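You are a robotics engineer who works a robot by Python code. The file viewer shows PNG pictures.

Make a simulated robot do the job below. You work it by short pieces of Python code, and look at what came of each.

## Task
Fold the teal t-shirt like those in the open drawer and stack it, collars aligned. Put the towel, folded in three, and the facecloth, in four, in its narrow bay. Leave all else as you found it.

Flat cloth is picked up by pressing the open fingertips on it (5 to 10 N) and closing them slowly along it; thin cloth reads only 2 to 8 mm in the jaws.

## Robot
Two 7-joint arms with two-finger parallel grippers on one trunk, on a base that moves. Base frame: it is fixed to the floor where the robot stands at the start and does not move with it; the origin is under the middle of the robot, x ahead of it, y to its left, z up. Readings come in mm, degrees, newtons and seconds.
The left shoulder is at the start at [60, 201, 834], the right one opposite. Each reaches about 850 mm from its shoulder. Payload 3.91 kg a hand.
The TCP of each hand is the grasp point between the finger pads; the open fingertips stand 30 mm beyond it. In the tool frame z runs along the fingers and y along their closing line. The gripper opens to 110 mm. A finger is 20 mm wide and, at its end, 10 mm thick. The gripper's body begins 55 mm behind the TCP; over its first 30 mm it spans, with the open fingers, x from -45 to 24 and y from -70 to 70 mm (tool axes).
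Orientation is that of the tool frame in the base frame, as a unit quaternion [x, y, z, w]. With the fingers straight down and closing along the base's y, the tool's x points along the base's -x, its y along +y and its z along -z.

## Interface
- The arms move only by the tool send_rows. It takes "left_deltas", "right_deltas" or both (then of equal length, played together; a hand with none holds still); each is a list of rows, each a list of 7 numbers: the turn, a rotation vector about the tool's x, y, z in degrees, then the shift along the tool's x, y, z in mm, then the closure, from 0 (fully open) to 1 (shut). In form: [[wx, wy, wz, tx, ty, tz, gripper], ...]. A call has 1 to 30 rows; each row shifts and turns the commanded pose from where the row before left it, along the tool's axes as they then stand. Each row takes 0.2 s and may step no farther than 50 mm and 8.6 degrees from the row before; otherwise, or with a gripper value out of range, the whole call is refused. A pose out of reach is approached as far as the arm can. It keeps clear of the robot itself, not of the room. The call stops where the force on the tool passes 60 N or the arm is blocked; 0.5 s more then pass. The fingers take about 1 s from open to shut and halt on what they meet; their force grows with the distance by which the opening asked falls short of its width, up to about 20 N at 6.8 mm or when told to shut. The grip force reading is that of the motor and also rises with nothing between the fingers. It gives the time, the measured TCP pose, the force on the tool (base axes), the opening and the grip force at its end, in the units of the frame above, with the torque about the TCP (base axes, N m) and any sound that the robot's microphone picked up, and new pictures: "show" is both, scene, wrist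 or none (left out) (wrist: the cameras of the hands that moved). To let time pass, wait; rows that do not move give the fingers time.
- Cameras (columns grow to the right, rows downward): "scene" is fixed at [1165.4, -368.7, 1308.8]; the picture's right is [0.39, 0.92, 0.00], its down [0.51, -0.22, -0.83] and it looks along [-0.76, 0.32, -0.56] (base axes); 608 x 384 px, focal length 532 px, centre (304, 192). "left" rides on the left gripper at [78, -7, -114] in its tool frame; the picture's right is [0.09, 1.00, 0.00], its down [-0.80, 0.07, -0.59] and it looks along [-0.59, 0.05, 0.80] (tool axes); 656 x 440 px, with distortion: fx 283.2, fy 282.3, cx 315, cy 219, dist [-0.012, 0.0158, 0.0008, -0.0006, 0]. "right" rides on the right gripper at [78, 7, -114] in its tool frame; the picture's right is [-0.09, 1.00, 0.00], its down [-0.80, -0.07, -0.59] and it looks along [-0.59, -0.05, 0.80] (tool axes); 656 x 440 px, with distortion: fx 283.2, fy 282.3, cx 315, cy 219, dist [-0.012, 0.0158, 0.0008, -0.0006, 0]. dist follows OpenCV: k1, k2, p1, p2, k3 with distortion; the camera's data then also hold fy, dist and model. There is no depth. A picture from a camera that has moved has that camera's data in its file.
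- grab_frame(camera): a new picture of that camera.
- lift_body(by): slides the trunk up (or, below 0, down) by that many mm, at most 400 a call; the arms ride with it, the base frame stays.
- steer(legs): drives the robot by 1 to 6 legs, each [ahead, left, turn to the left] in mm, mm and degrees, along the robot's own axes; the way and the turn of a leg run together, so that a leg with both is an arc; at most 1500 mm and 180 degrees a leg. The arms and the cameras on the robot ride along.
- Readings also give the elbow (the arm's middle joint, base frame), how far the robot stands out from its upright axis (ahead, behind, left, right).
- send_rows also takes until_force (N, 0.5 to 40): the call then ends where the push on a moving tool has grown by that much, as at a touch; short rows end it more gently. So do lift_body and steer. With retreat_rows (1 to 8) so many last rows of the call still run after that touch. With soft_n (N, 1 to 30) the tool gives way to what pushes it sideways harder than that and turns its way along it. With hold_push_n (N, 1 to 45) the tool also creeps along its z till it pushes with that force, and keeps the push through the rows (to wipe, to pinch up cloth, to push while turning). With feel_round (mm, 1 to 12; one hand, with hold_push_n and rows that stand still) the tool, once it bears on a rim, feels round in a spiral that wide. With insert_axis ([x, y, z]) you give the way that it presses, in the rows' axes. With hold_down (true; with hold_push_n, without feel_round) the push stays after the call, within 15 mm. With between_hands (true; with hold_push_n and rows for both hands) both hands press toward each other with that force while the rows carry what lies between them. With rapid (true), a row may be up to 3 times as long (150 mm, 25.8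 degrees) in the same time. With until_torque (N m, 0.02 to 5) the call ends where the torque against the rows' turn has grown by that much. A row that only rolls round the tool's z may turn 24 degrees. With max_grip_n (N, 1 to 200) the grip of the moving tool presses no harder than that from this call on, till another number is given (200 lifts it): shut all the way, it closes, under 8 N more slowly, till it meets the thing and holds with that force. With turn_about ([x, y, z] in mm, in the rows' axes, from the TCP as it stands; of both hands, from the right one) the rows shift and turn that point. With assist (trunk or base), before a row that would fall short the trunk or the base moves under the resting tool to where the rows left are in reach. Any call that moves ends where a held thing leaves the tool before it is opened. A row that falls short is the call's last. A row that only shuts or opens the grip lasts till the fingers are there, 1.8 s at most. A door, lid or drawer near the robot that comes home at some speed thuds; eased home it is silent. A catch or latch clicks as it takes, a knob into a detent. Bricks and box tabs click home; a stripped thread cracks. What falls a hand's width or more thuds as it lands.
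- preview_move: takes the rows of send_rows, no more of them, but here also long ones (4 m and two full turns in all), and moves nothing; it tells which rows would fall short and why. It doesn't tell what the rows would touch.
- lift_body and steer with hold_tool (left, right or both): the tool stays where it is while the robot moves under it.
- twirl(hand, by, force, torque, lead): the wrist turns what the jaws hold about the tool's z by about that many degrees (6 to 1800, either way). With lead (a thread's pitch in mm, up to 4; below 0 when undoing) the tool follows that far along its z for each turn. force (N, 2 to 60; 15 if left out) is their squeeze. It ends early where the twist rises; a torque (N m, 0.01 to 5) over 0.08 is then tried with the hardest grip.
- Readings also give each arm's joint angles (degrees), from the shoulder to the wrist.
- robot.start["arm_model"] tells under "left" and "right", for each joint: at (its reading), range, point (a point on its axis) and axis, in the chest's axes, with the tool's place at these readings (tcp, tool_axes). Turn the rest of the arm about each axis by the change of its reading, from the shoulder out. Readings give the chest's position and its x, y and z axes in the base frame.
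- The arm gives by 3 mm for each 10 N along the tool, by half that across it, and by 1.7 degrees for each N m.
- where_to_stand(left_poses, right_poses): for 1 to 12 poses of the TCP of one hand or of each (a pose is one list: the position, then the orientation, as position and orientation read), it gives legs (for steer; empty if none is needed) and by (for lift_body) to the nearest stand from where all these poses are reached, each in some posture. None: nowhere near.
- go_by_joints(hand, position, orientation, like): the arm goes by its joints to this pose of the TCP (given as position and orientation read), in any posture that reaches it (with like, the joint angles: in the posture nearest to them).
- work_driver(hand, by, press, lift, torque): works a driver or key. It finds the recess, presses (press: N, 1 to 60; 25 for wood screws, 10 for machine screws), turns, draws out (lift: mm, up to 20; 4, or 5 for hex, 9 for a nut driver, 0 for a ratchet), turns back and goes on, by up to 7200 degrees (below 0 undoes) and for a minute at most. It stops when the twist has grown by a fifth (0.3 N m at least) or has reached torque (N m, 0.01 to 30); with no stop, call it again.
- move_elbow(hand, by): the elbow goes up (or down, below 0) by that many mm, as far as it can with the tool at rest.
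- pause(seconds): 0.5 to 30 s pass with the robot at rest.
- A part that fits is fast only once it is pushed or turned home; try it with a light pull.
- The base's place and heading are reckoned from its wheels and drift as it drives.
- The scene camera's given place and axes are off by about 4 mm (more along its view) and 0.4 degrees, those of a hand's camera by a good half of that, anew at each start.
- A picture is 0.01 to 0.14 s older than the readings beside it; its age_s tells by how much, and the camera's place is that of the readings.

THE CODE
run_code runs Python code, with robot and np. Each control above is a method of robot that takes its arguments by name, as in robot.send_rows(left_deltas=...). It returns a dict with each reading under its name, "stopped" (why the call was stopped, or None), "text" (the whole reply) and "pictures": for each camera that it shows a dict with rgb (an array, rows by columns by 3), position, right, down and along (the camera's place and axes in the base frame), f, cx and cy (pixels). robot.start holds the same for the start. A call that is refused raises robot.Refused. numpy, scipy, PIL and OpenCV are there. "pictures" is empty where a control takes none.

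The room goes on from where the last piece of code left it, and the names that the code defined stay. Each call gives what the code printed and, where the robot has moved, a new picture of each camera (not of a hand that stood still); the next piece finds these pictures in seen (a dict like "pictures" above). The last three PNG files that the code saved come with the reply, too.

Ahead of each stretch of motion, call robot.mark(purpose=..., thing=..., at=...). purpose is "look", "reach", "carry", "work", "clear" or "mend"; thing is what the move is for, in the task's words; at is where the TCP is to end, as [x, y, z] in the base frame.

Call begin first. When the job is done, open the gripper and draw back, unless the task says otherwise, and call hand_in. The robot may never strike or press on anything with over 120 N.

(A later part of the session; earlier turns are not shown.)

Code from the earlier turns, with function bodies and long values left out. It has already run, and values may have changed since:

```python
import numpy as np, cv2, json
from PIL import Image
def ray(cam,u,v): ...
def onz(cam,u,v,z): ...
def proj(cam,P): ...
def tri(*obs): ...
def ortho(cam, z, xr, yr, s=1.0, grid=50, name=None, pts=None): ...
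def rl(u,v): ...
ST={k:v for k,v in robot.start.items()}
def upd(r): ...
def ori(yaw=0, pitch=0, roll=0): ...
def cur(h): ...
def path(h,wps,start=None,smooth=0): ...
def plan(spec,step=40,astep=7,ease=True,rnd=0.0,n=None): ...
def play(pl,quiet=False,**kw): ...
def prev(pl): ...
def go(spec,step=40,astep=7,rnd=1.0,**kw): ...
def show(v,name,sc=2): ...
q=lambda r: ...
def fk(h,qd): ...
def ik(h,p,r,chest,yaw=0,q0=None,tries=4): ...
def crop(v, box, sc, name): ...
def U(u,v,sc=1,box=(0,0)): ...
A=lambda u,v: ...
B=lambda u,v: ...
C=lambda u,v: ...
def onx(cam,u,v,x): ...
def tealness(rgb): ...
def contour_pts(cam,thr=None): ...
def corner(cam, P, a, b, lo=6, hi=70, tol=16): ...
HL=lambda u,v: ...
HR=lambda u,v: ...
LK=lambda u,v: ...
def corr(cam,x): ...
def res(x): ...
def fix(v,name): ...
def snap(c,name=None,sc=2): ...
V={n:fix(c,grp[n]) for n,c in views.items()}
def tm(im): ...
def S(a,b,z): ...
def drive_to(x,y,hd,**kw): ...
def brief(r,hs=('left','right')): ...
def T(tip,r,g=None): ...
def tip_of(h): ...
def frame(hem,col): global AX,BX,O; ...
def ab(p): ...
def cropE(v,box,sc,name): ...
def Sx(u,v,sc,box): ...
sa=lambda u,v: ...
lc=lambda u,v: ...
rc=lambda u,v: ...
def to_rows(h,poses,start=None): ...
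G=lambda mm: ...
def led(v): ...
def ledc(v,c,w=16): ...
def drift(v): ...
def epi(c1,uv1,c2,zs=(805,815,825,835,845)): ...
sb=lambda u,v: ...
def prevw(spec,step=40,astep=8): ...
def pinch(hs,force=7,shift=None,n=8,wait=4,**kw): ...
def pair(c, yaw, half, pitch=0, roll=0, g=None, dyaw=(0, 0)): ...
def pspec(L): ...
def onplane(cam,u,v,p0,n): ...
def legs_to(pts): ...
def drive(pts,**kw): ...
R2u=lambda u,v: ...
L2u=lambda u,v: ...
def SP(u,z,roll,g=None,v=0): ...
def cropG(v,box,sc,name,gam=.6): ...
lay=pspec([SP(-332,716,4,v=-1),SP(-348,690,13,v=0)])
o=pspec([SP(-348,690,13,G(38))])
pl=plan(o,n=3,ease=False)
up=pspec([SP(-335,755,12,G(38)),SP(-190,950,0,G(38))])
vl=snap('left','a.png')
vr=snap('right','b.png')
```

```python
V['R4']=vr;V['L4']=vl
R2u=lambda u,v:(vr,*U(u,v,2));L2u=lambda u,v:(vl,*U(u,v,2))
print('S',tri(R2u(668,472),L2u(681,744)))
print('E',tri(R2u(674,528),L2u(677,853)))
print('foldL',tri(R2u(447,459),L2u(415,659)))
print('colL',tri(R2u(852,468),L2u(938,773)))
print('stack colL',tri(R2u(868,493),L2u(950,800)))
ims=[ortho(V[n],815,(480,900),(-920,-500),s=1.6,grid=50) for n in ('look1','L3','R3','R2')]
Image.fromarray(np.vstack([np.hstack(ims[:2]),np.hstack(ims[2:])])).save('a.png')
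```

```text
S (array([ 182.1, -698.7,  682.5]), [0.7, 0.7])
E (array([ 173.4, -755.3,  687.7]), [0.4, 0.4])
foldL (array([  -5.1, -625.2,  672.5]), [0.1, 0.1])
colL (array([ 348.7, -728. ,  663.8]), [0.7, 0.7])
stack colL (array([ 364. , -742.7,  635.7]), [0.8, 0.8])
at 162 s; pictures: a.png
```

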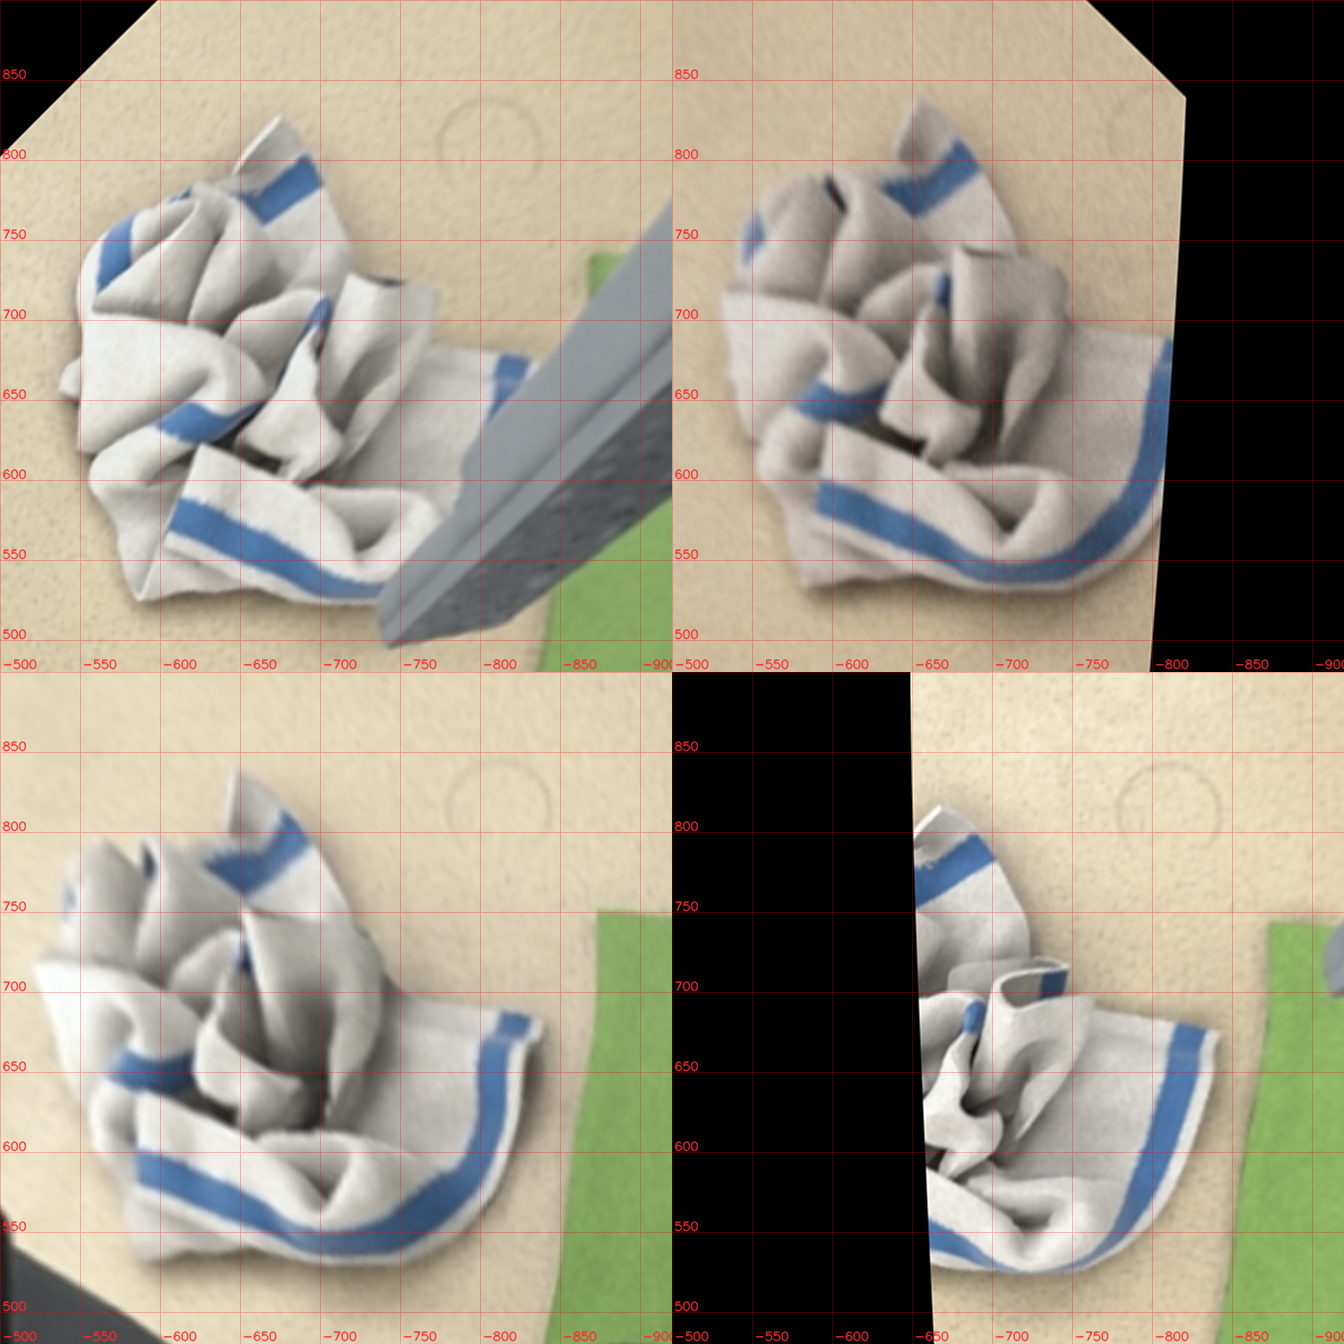

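```python
robot.mark(purpose='reach',thing='towel',at=[600,-690,1000])
r=drive([(-230,-400,0),(315,-365,-25)])
ch=np.array(ST['chest position']);hd=ST['robot x, y, heading'][2]
pr_,rr_,_=T((600,-700,975),ori(-25,0));pl_,rl_,_=T((790,-560,985),ori(-60,0))
print(ik('right',pr_,rr_,ch,hd,q0=[-5,35,5,105,-30,40,15]),ik('left',pl_,rl_,ch,hd,q0=[5,45,15,90,-40,50,15]))
print(ST['left_elbow'],ST['right_elbow'])
```

```text
base [328.6, -363.0, -24.6]
t 167.8 stopped: None
  left [777.6, -456.7, 981.0] F [0.1, -0.1, -0.3] M [0.02, 0.0, 0.02] gap 38.5 gf 0.0 J [-46, 45, -41, 104, 12, 45, 84]
  right [657.4, -626.5, 981.3] F [0.0, -0.3, -0.3] M [0.05, -0.02, 0.0] gap 38.1 gf 0.1 J [-66, 58, -68, 112, -137, -51, 80]
(np.float64(0.0), array([ -6.,  22.,   1., 117., -28.,  47.,  27.])) (np.float64(0.0), array([-12.,  50.,  22.,  82., -38.,  66.,  13.]))
[584.0, -348.0, 1407.0] [484.0, -450.0, 1380.0]
at 168 s; pictures: scene, right, left
```

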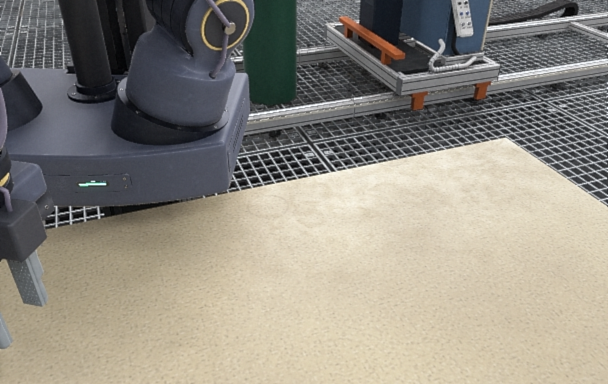

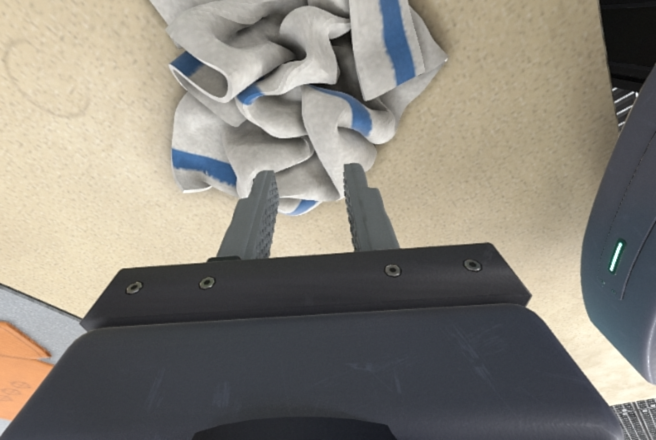

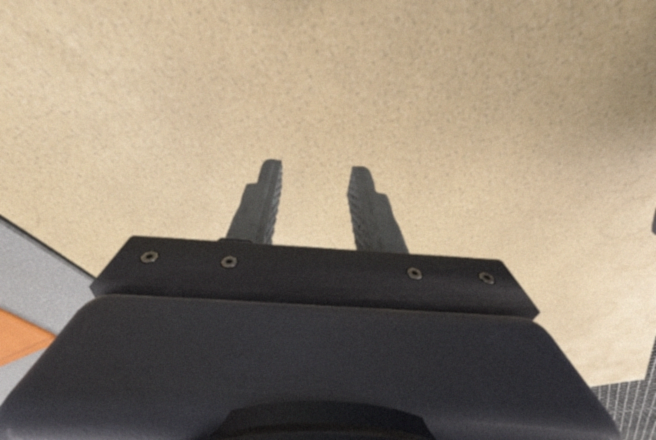

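```python
V['T0']=fix(seen['right'],'right')
def byj(h,w,like):
    p,r_,_=w
    e,qj=ik(h,p,r_,np.array(ST['chest position']),ST['robot x, y, heading'][2],q0=like);print(e,qj)
    r=upd(robot.go_by_joints(hand=h,position=list(map(float,p)),orientation=list(map(float,r_.as_quat())),like=list(map(float,qj))));brief(r,[h]);print(r[h+'_elbow']);return r
robot.mark(purpose='reach',thing='towel',at=[590,-680,1010])
r=byj('right',T((590,-680,980),ori(-10,0)),[-5,30,5,110,-30,40,15])
robot.mark(purpose='reach',thing='towel',at=[800,-560,1010])
r=byj('left',T((800,-560,980),ori(-100,0)),[0,45,20,90,-40,55,-30])
V['T1']=vl=snap('left','a.png');V['T2']=vr=snap('right','b.png');show(V['T0'],'c.png')
```

```text
0.0 [ -6.  20.   4. 121. -29.  47.  17.]
t 171.0 stopped: None
  right [589.7, -680.3, 1008.7] F [-0.2, -0.1, 0.2] M [0.03, -0.04, 0.0] gap 38.1 gf 0.1 J [-6, 20, 4, 121, -29, 47, 17]
[361.0, -706.0, 1428.0]
0.0 [-11.  51.  22.  81. -38.  66. -28.]
t 174.1 stopped: None
  left [800.4, -560.5, 1009.6] F [0.4, -0.3, -0.4] M [0.06, 0.04, 0.01] gap 38.5 gf 0.1 J [-12, 50, 20, 81, -37, 66, -28]
[709.0, -289.0, 1345.0]
at 174 s; pictures: scene, right, left, a.png, b.png, c.png
```

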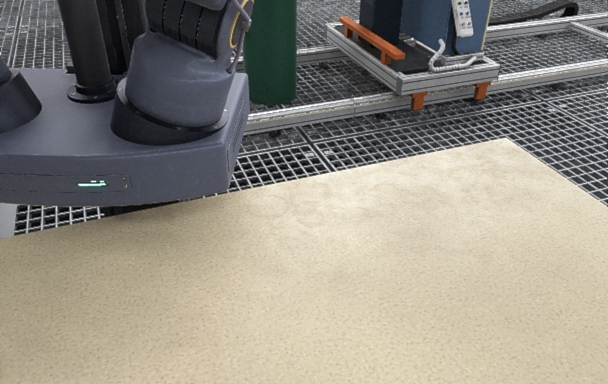

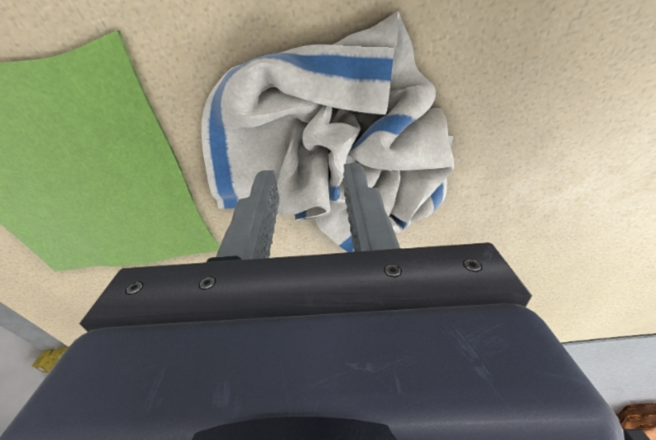

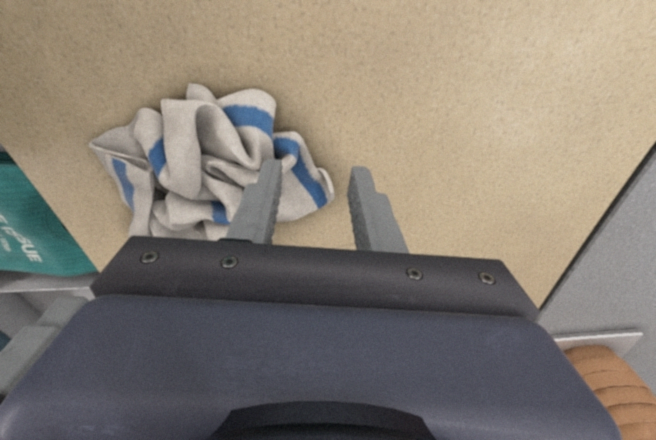

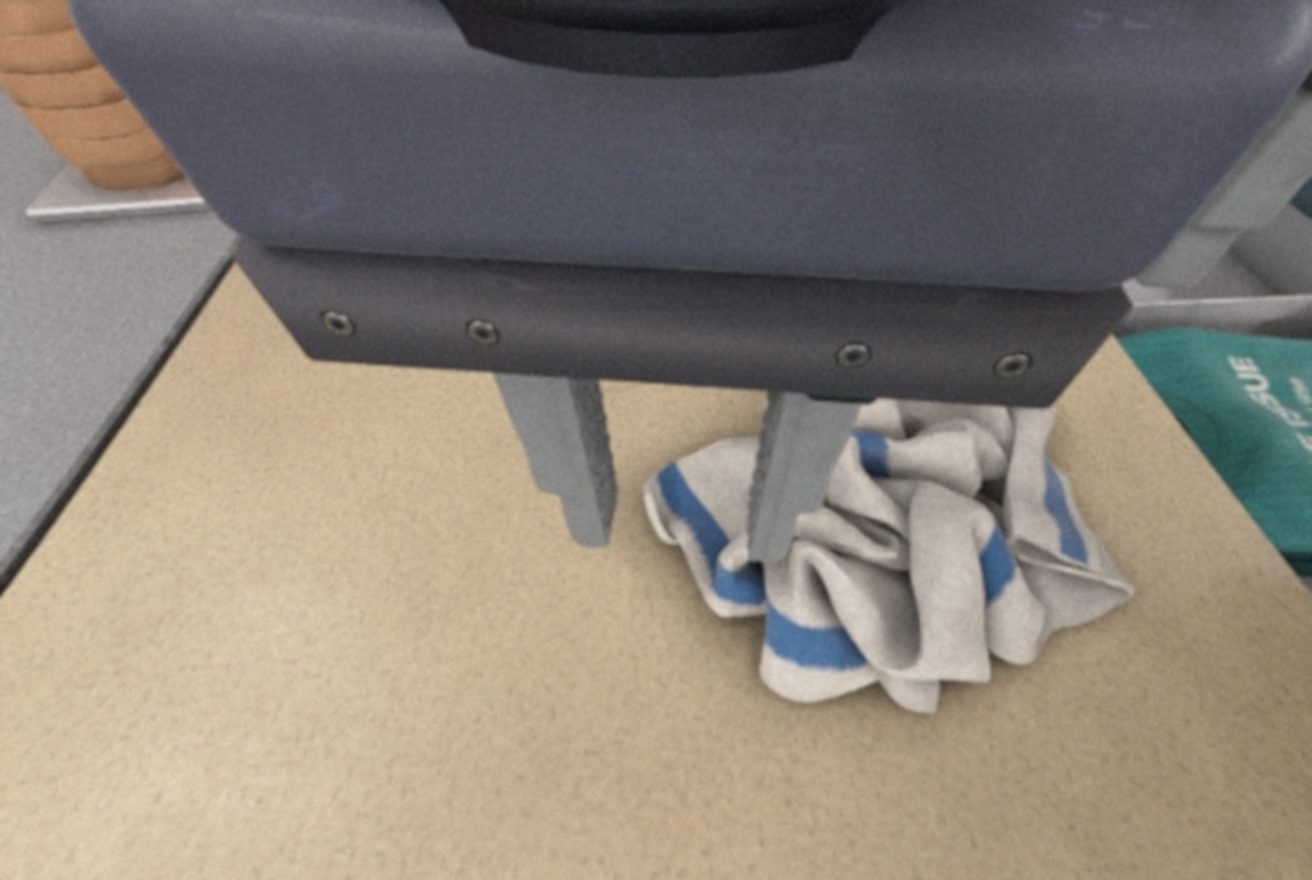

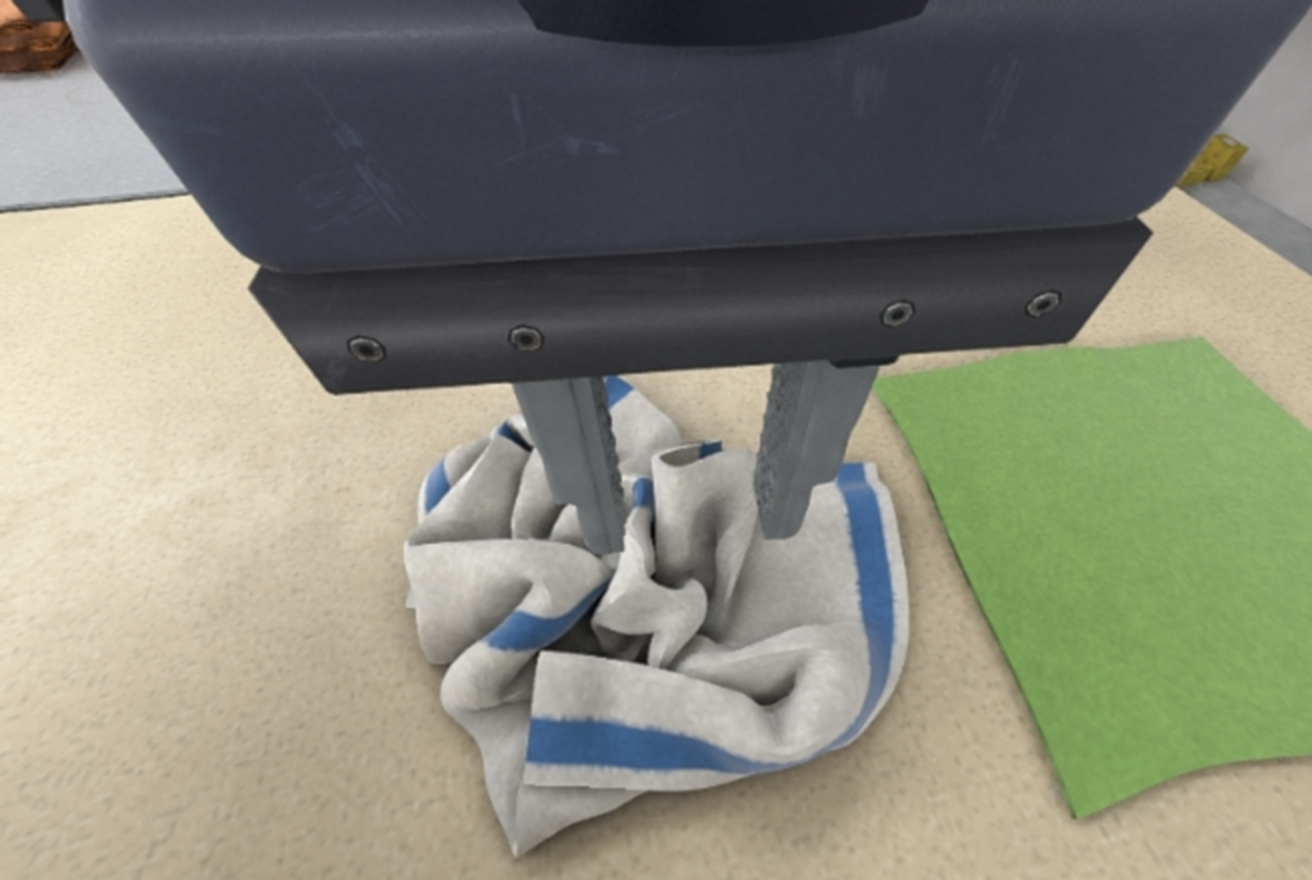

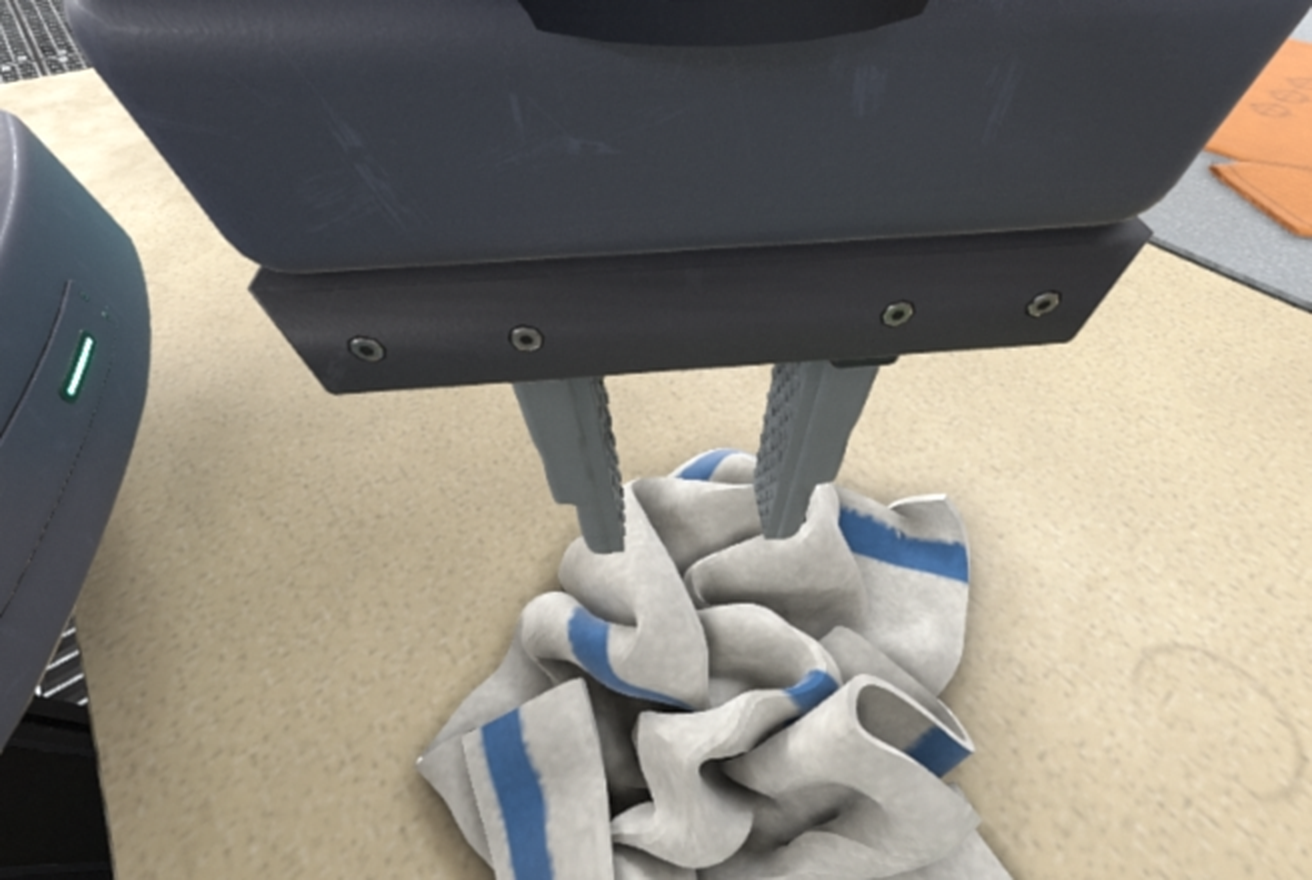

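```python
crop(V['T2'],(190,180,470,440),4.4,'a.png');crop(V['T0'],(190,210,500,440),4,'b.png');crop(V['T1'],(310,190,580,370),4.5,'c.png')
```

```text
at 174 s; pictures: a.png, b.png, c.png
```

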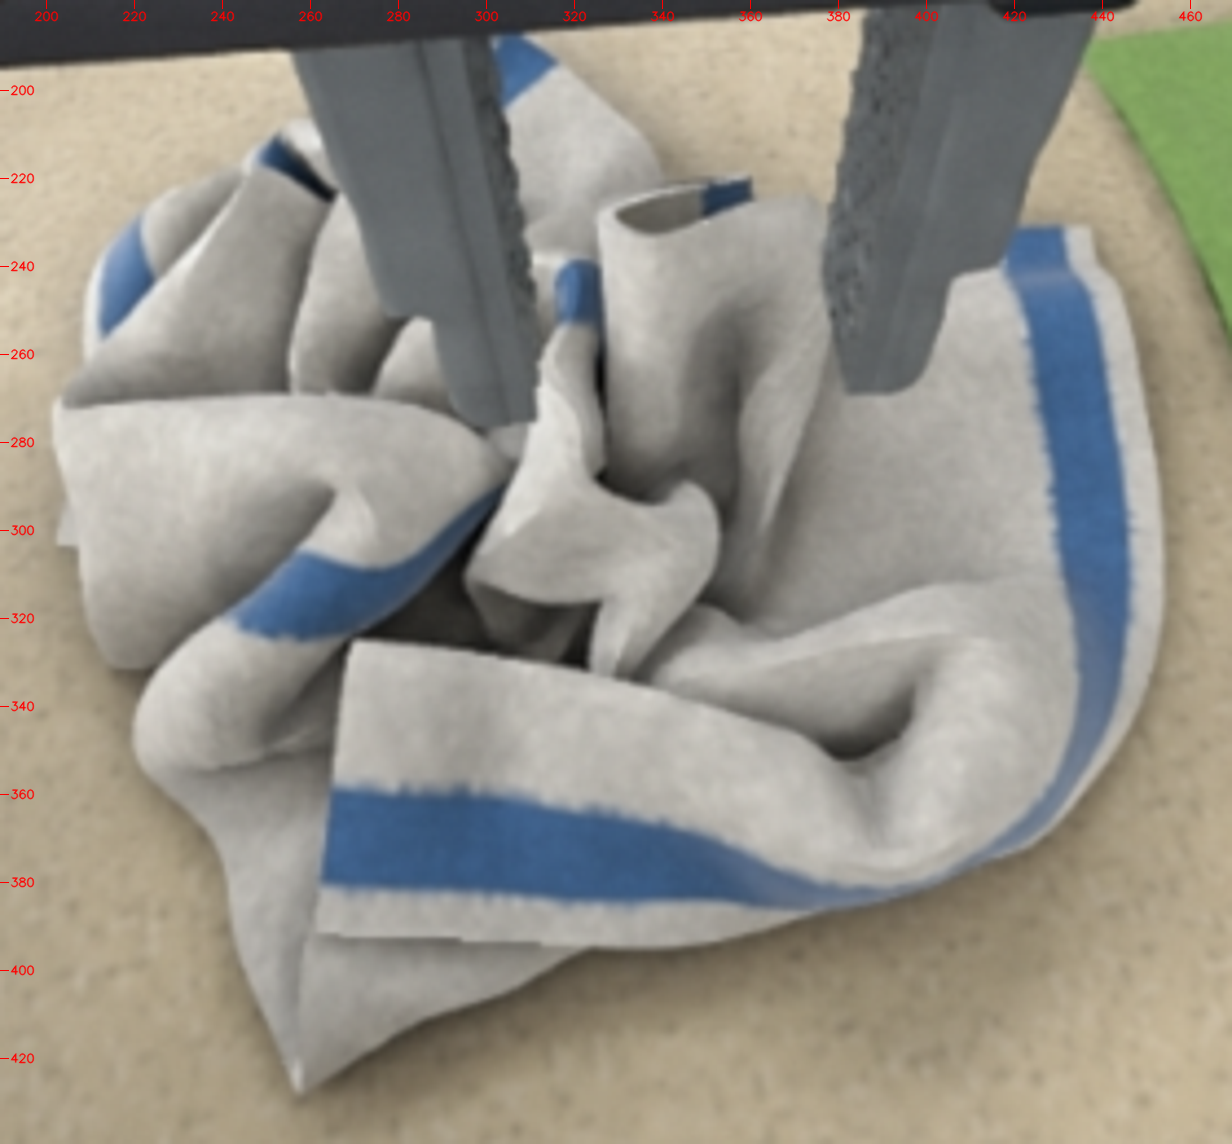

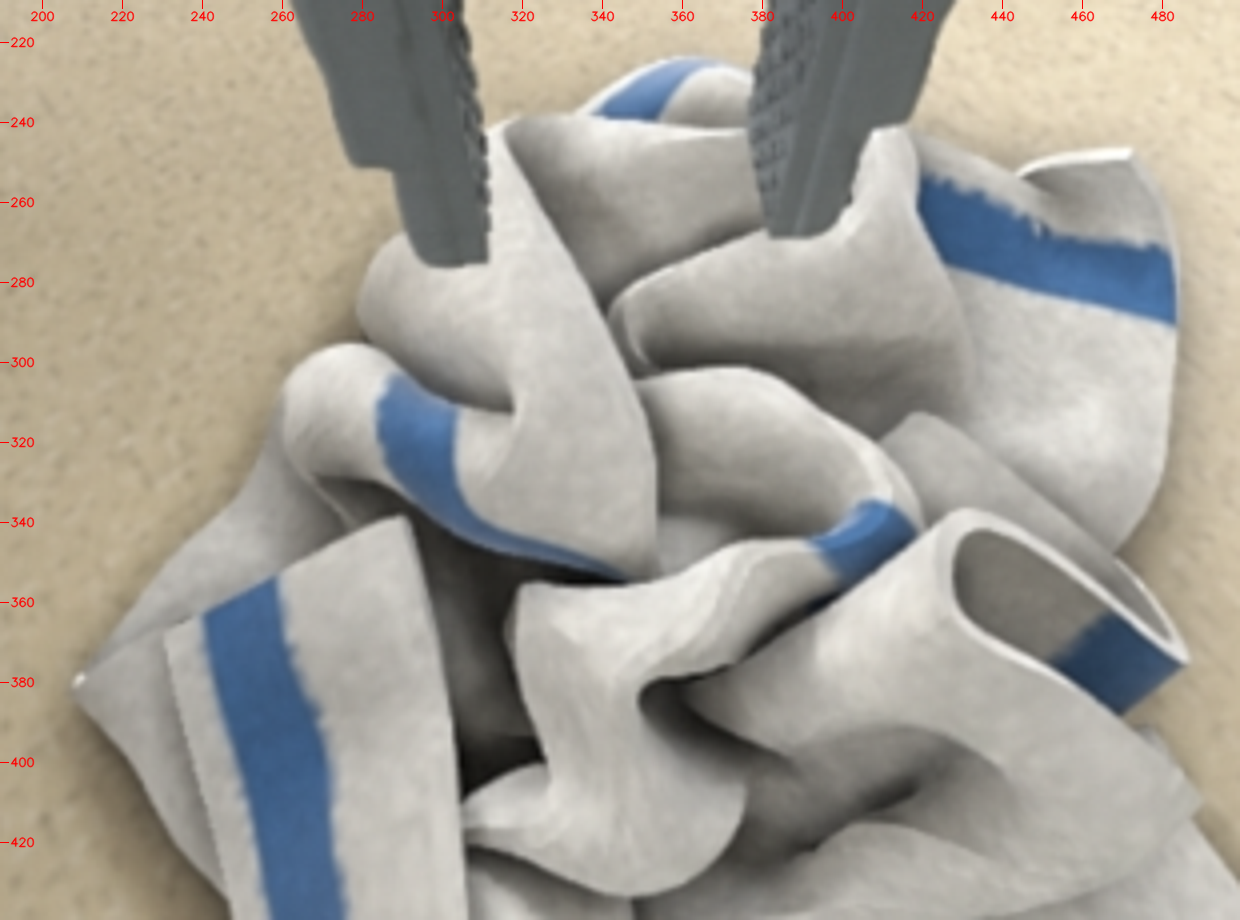

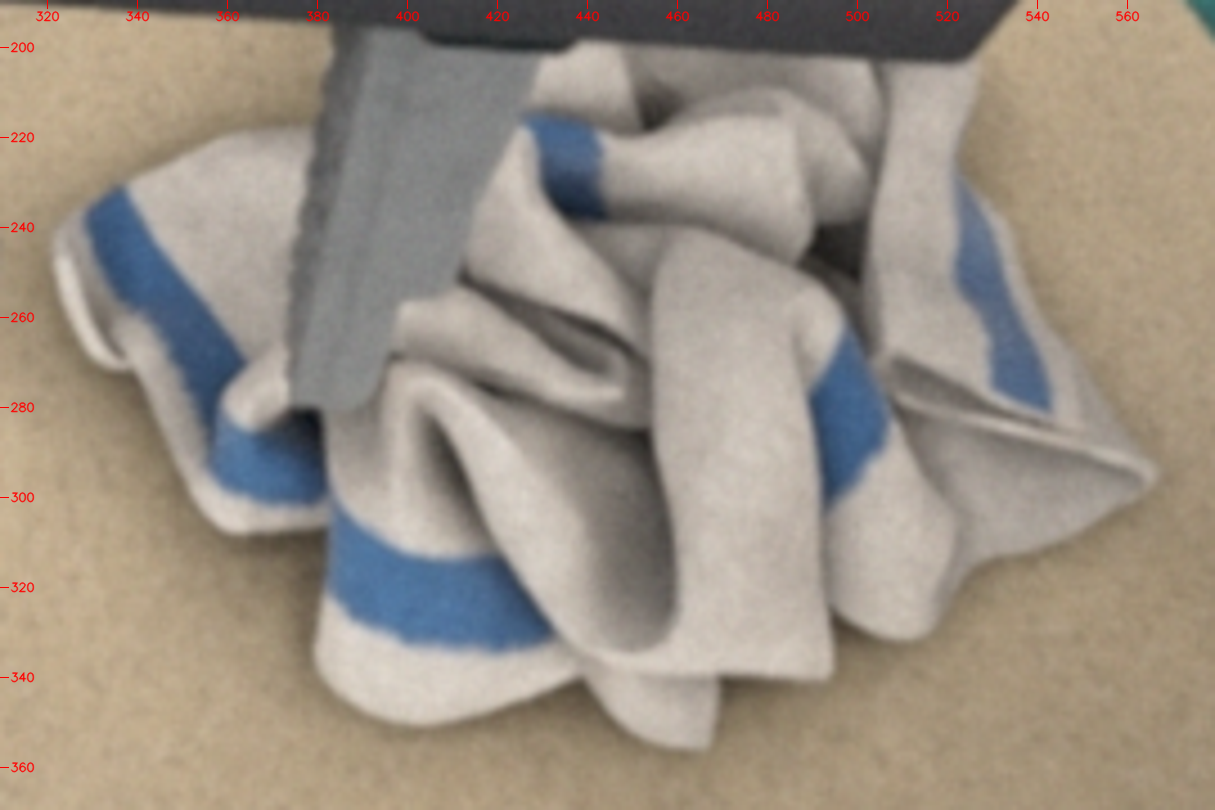

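```python
A_=lambda u,v:(V['T2'],*U(u,v,4.4,(190,180)));B_=lambda u,v:(V['T0'],*U(u,v,4,(190,210)));C_=lambda u,v:(V['T1'],*U(u,v,4.5,(310,190)))
print('Ca',tri(A_(318,933),B_(165,632),C_(1075,425)));print('C1',tri(A_(352,642),B_(405,517),C_(888,355)))
for z in (803,810): print('Cb',onz(*A_(1090,229),z).round(1),'edge',onz(*A_(1150,430),z).round(1),'side',onz(*A_(1010,228),z).round(1))
robot.mark(purpose='reach',thing='towel',at=[668,-808,880])
r=go({'right':[T((660,-790,915),ori(-12,0),G(46)),T((665,-808,865),ori(-12,0),G(46))]},step=35)
vr=snap('right','a.png')
ortho(vr,804,(580,760),(-900,-700),s=4,grid=20,name='b.png',pts=[tip_of('right')]);
```

```text
Ca (array([ 558.8, -594.4,  822.6]), [0.8, 0.8, 0.2])
C1 (array([ 610.5, -611.4,  839.2]), [0.4, 1.8, 2.1])
Cb [ 688.1 -842.2  803. ] edge [ 621.9 -827.2  803. ] side [ 695.  -818.5  803. ]
Cb [ 684.2 -838.2  810. ] edge [ 619.5 -823.5  810. ] side [ 691.1 -815.   810. ]
t 176.8 stopped: None
  right [665.3, -806.9, 895.7] F [0.0, -0.1, -0.1] M [0.02, -0.01, 0.01] gap 47.0 gf 0.2 J [8, 44, -1, 96, -31, 40, 2]
at 177 s; pictures: scene, right, a.png, b.png
```

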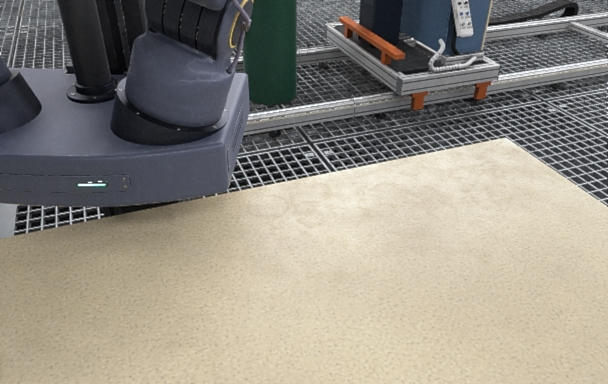

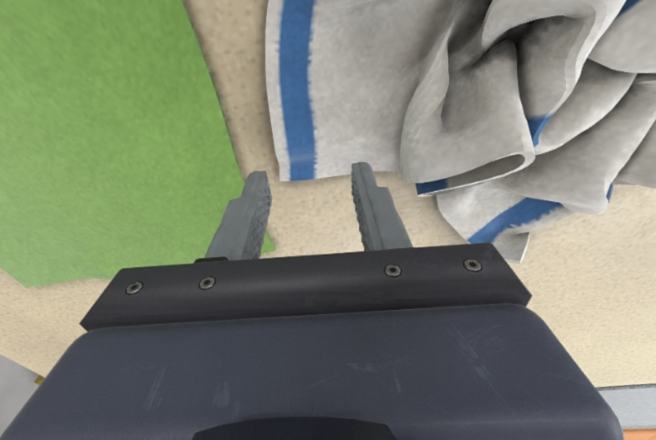

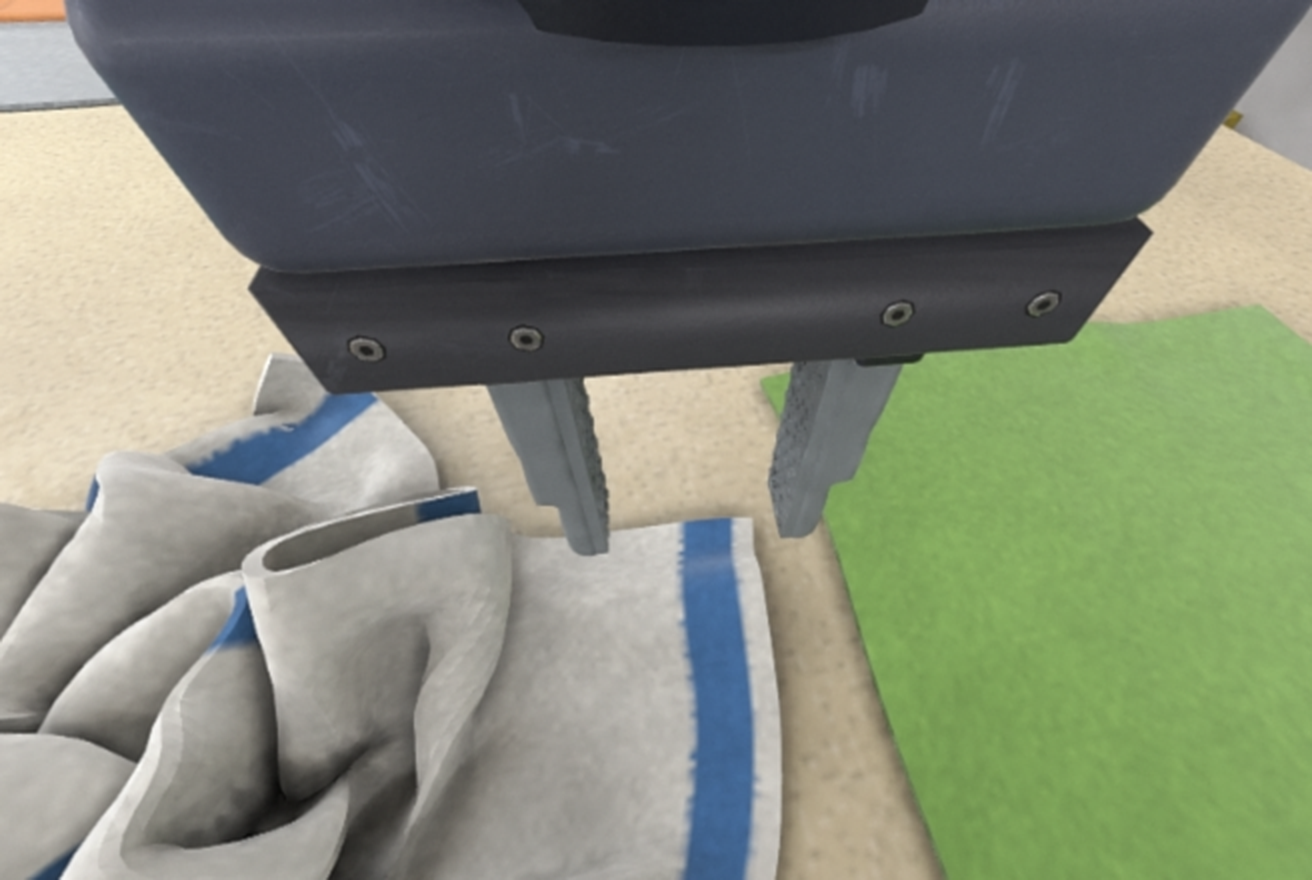

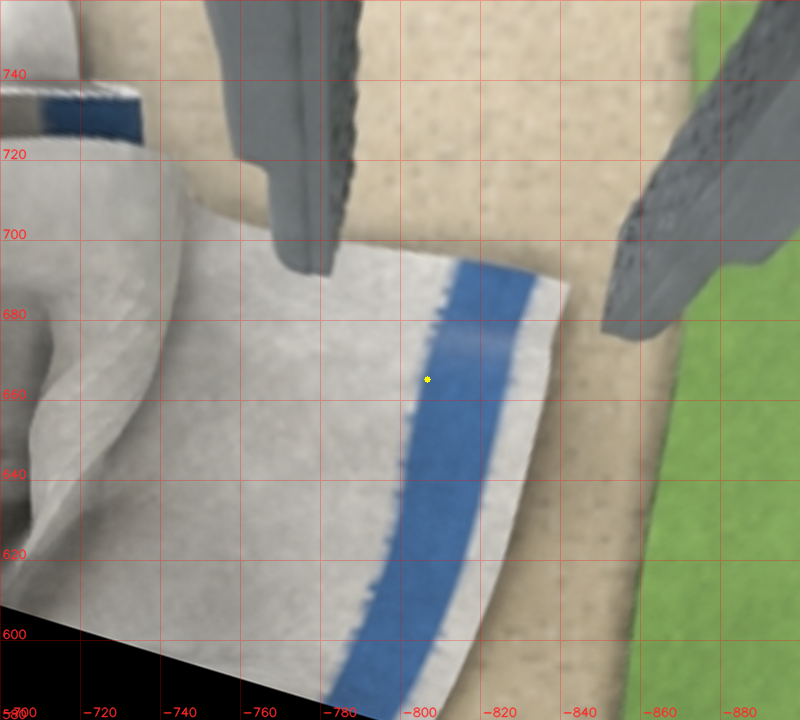

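```python
robot.mark(purpose='reach',thing='towel',at=[684,-786,833])
r=go({'right':[T((680,-805,806),ori(-12,0))]},step=22)
r=pinch(['right'],shift={'right':[4,19,0]},n=8,wait=4,force=7)
print(tip_of('right'));snap('right','a.png',1.5);
```

```text
t 178.6 stopped: None
  right [680.2, -805.2, 836.2] F [0.1, 0.1, 0.1] M [0.0, 0.0, 0.01] gap 46.2 gf 0.1 J [8, 54, -3, 92, -32, 35, 4]
t 182.3 stopped: None
  right [685.3, -786.3, 834.0] F [-0.4, -2.1, 6.7] M [0.0, 0.0, 0.01] gap 6.3 gf 8.6 J [5, 54, -4, 94, -32, 33, 7]
[ 685.52616785 -786.4446129   804.0012011 ]
at 182 s; pictures: scene, right, a.png
```

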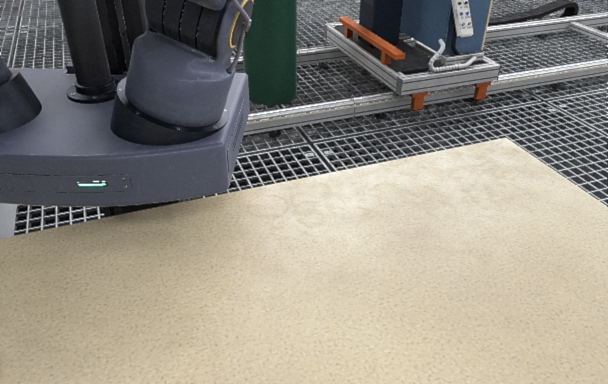

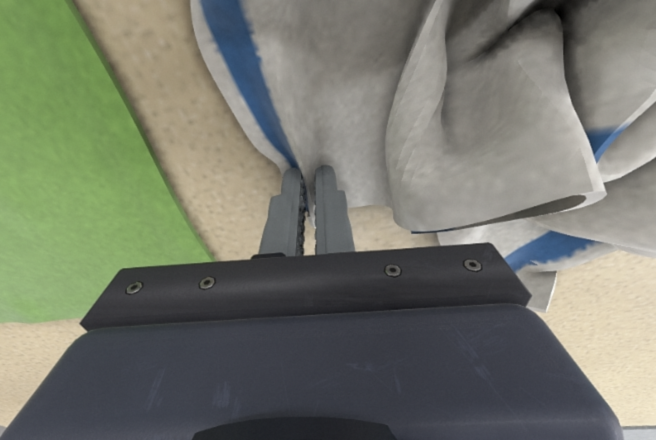

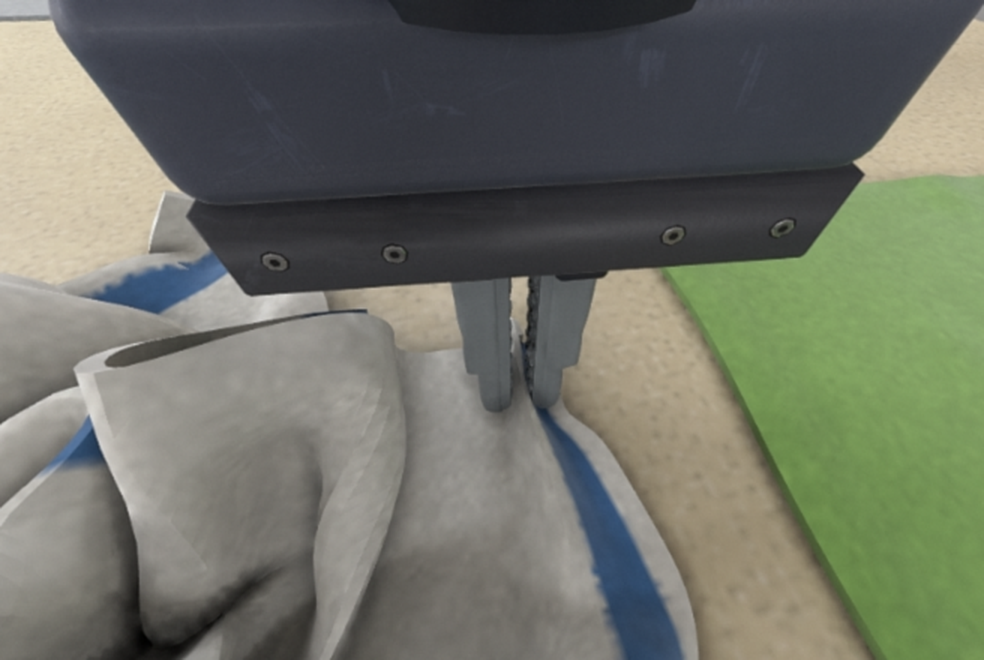

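```python
spec={'right':[T((680,-745,960),ori(-22,0)),T((690,-560,1180),ori(-55,0)),T((700,-370,1290),ori(-90,0))],
      'left':[T((790,-400,1000),ori(-97,20),G(50)),T((750,-220,985),ori(-92,50),G(60)),T((710,-130,950),ori(-90,72),G(70))]}
if prevw(spec):
    robot.mark(purpose='carry',thing='towel',at=[700,-370,1320])
    r=go(spec,step=30,astep=6,rnd=1.5)
    r=upd(robot.pause(seconds=1))
    vs=snap('scene','a.png');vl=snap('left','b.png');vr=snap('right','c.png')
```

```text
every row is in reach
t 188.4 stopped: None
  right [703.2, -372.9, 1318.8] F [0.0, 0.0, -1.1] M [-0.02, 0.0, 0.1] gap 4.8 gf 20.1 J [-59, 43, -2, 45, -9, 109, 121]
  left [712.3, -101.0, 958.8] F [0.4, -0.1, -0.2] M [0.0, 0.01, -0.05] gap 68.5 gf 0.0 J [105, 43, 40, 105, 16, 76, -144]
at 191 s; pictures: scene, right, left, a.png, b.png, c.png
```

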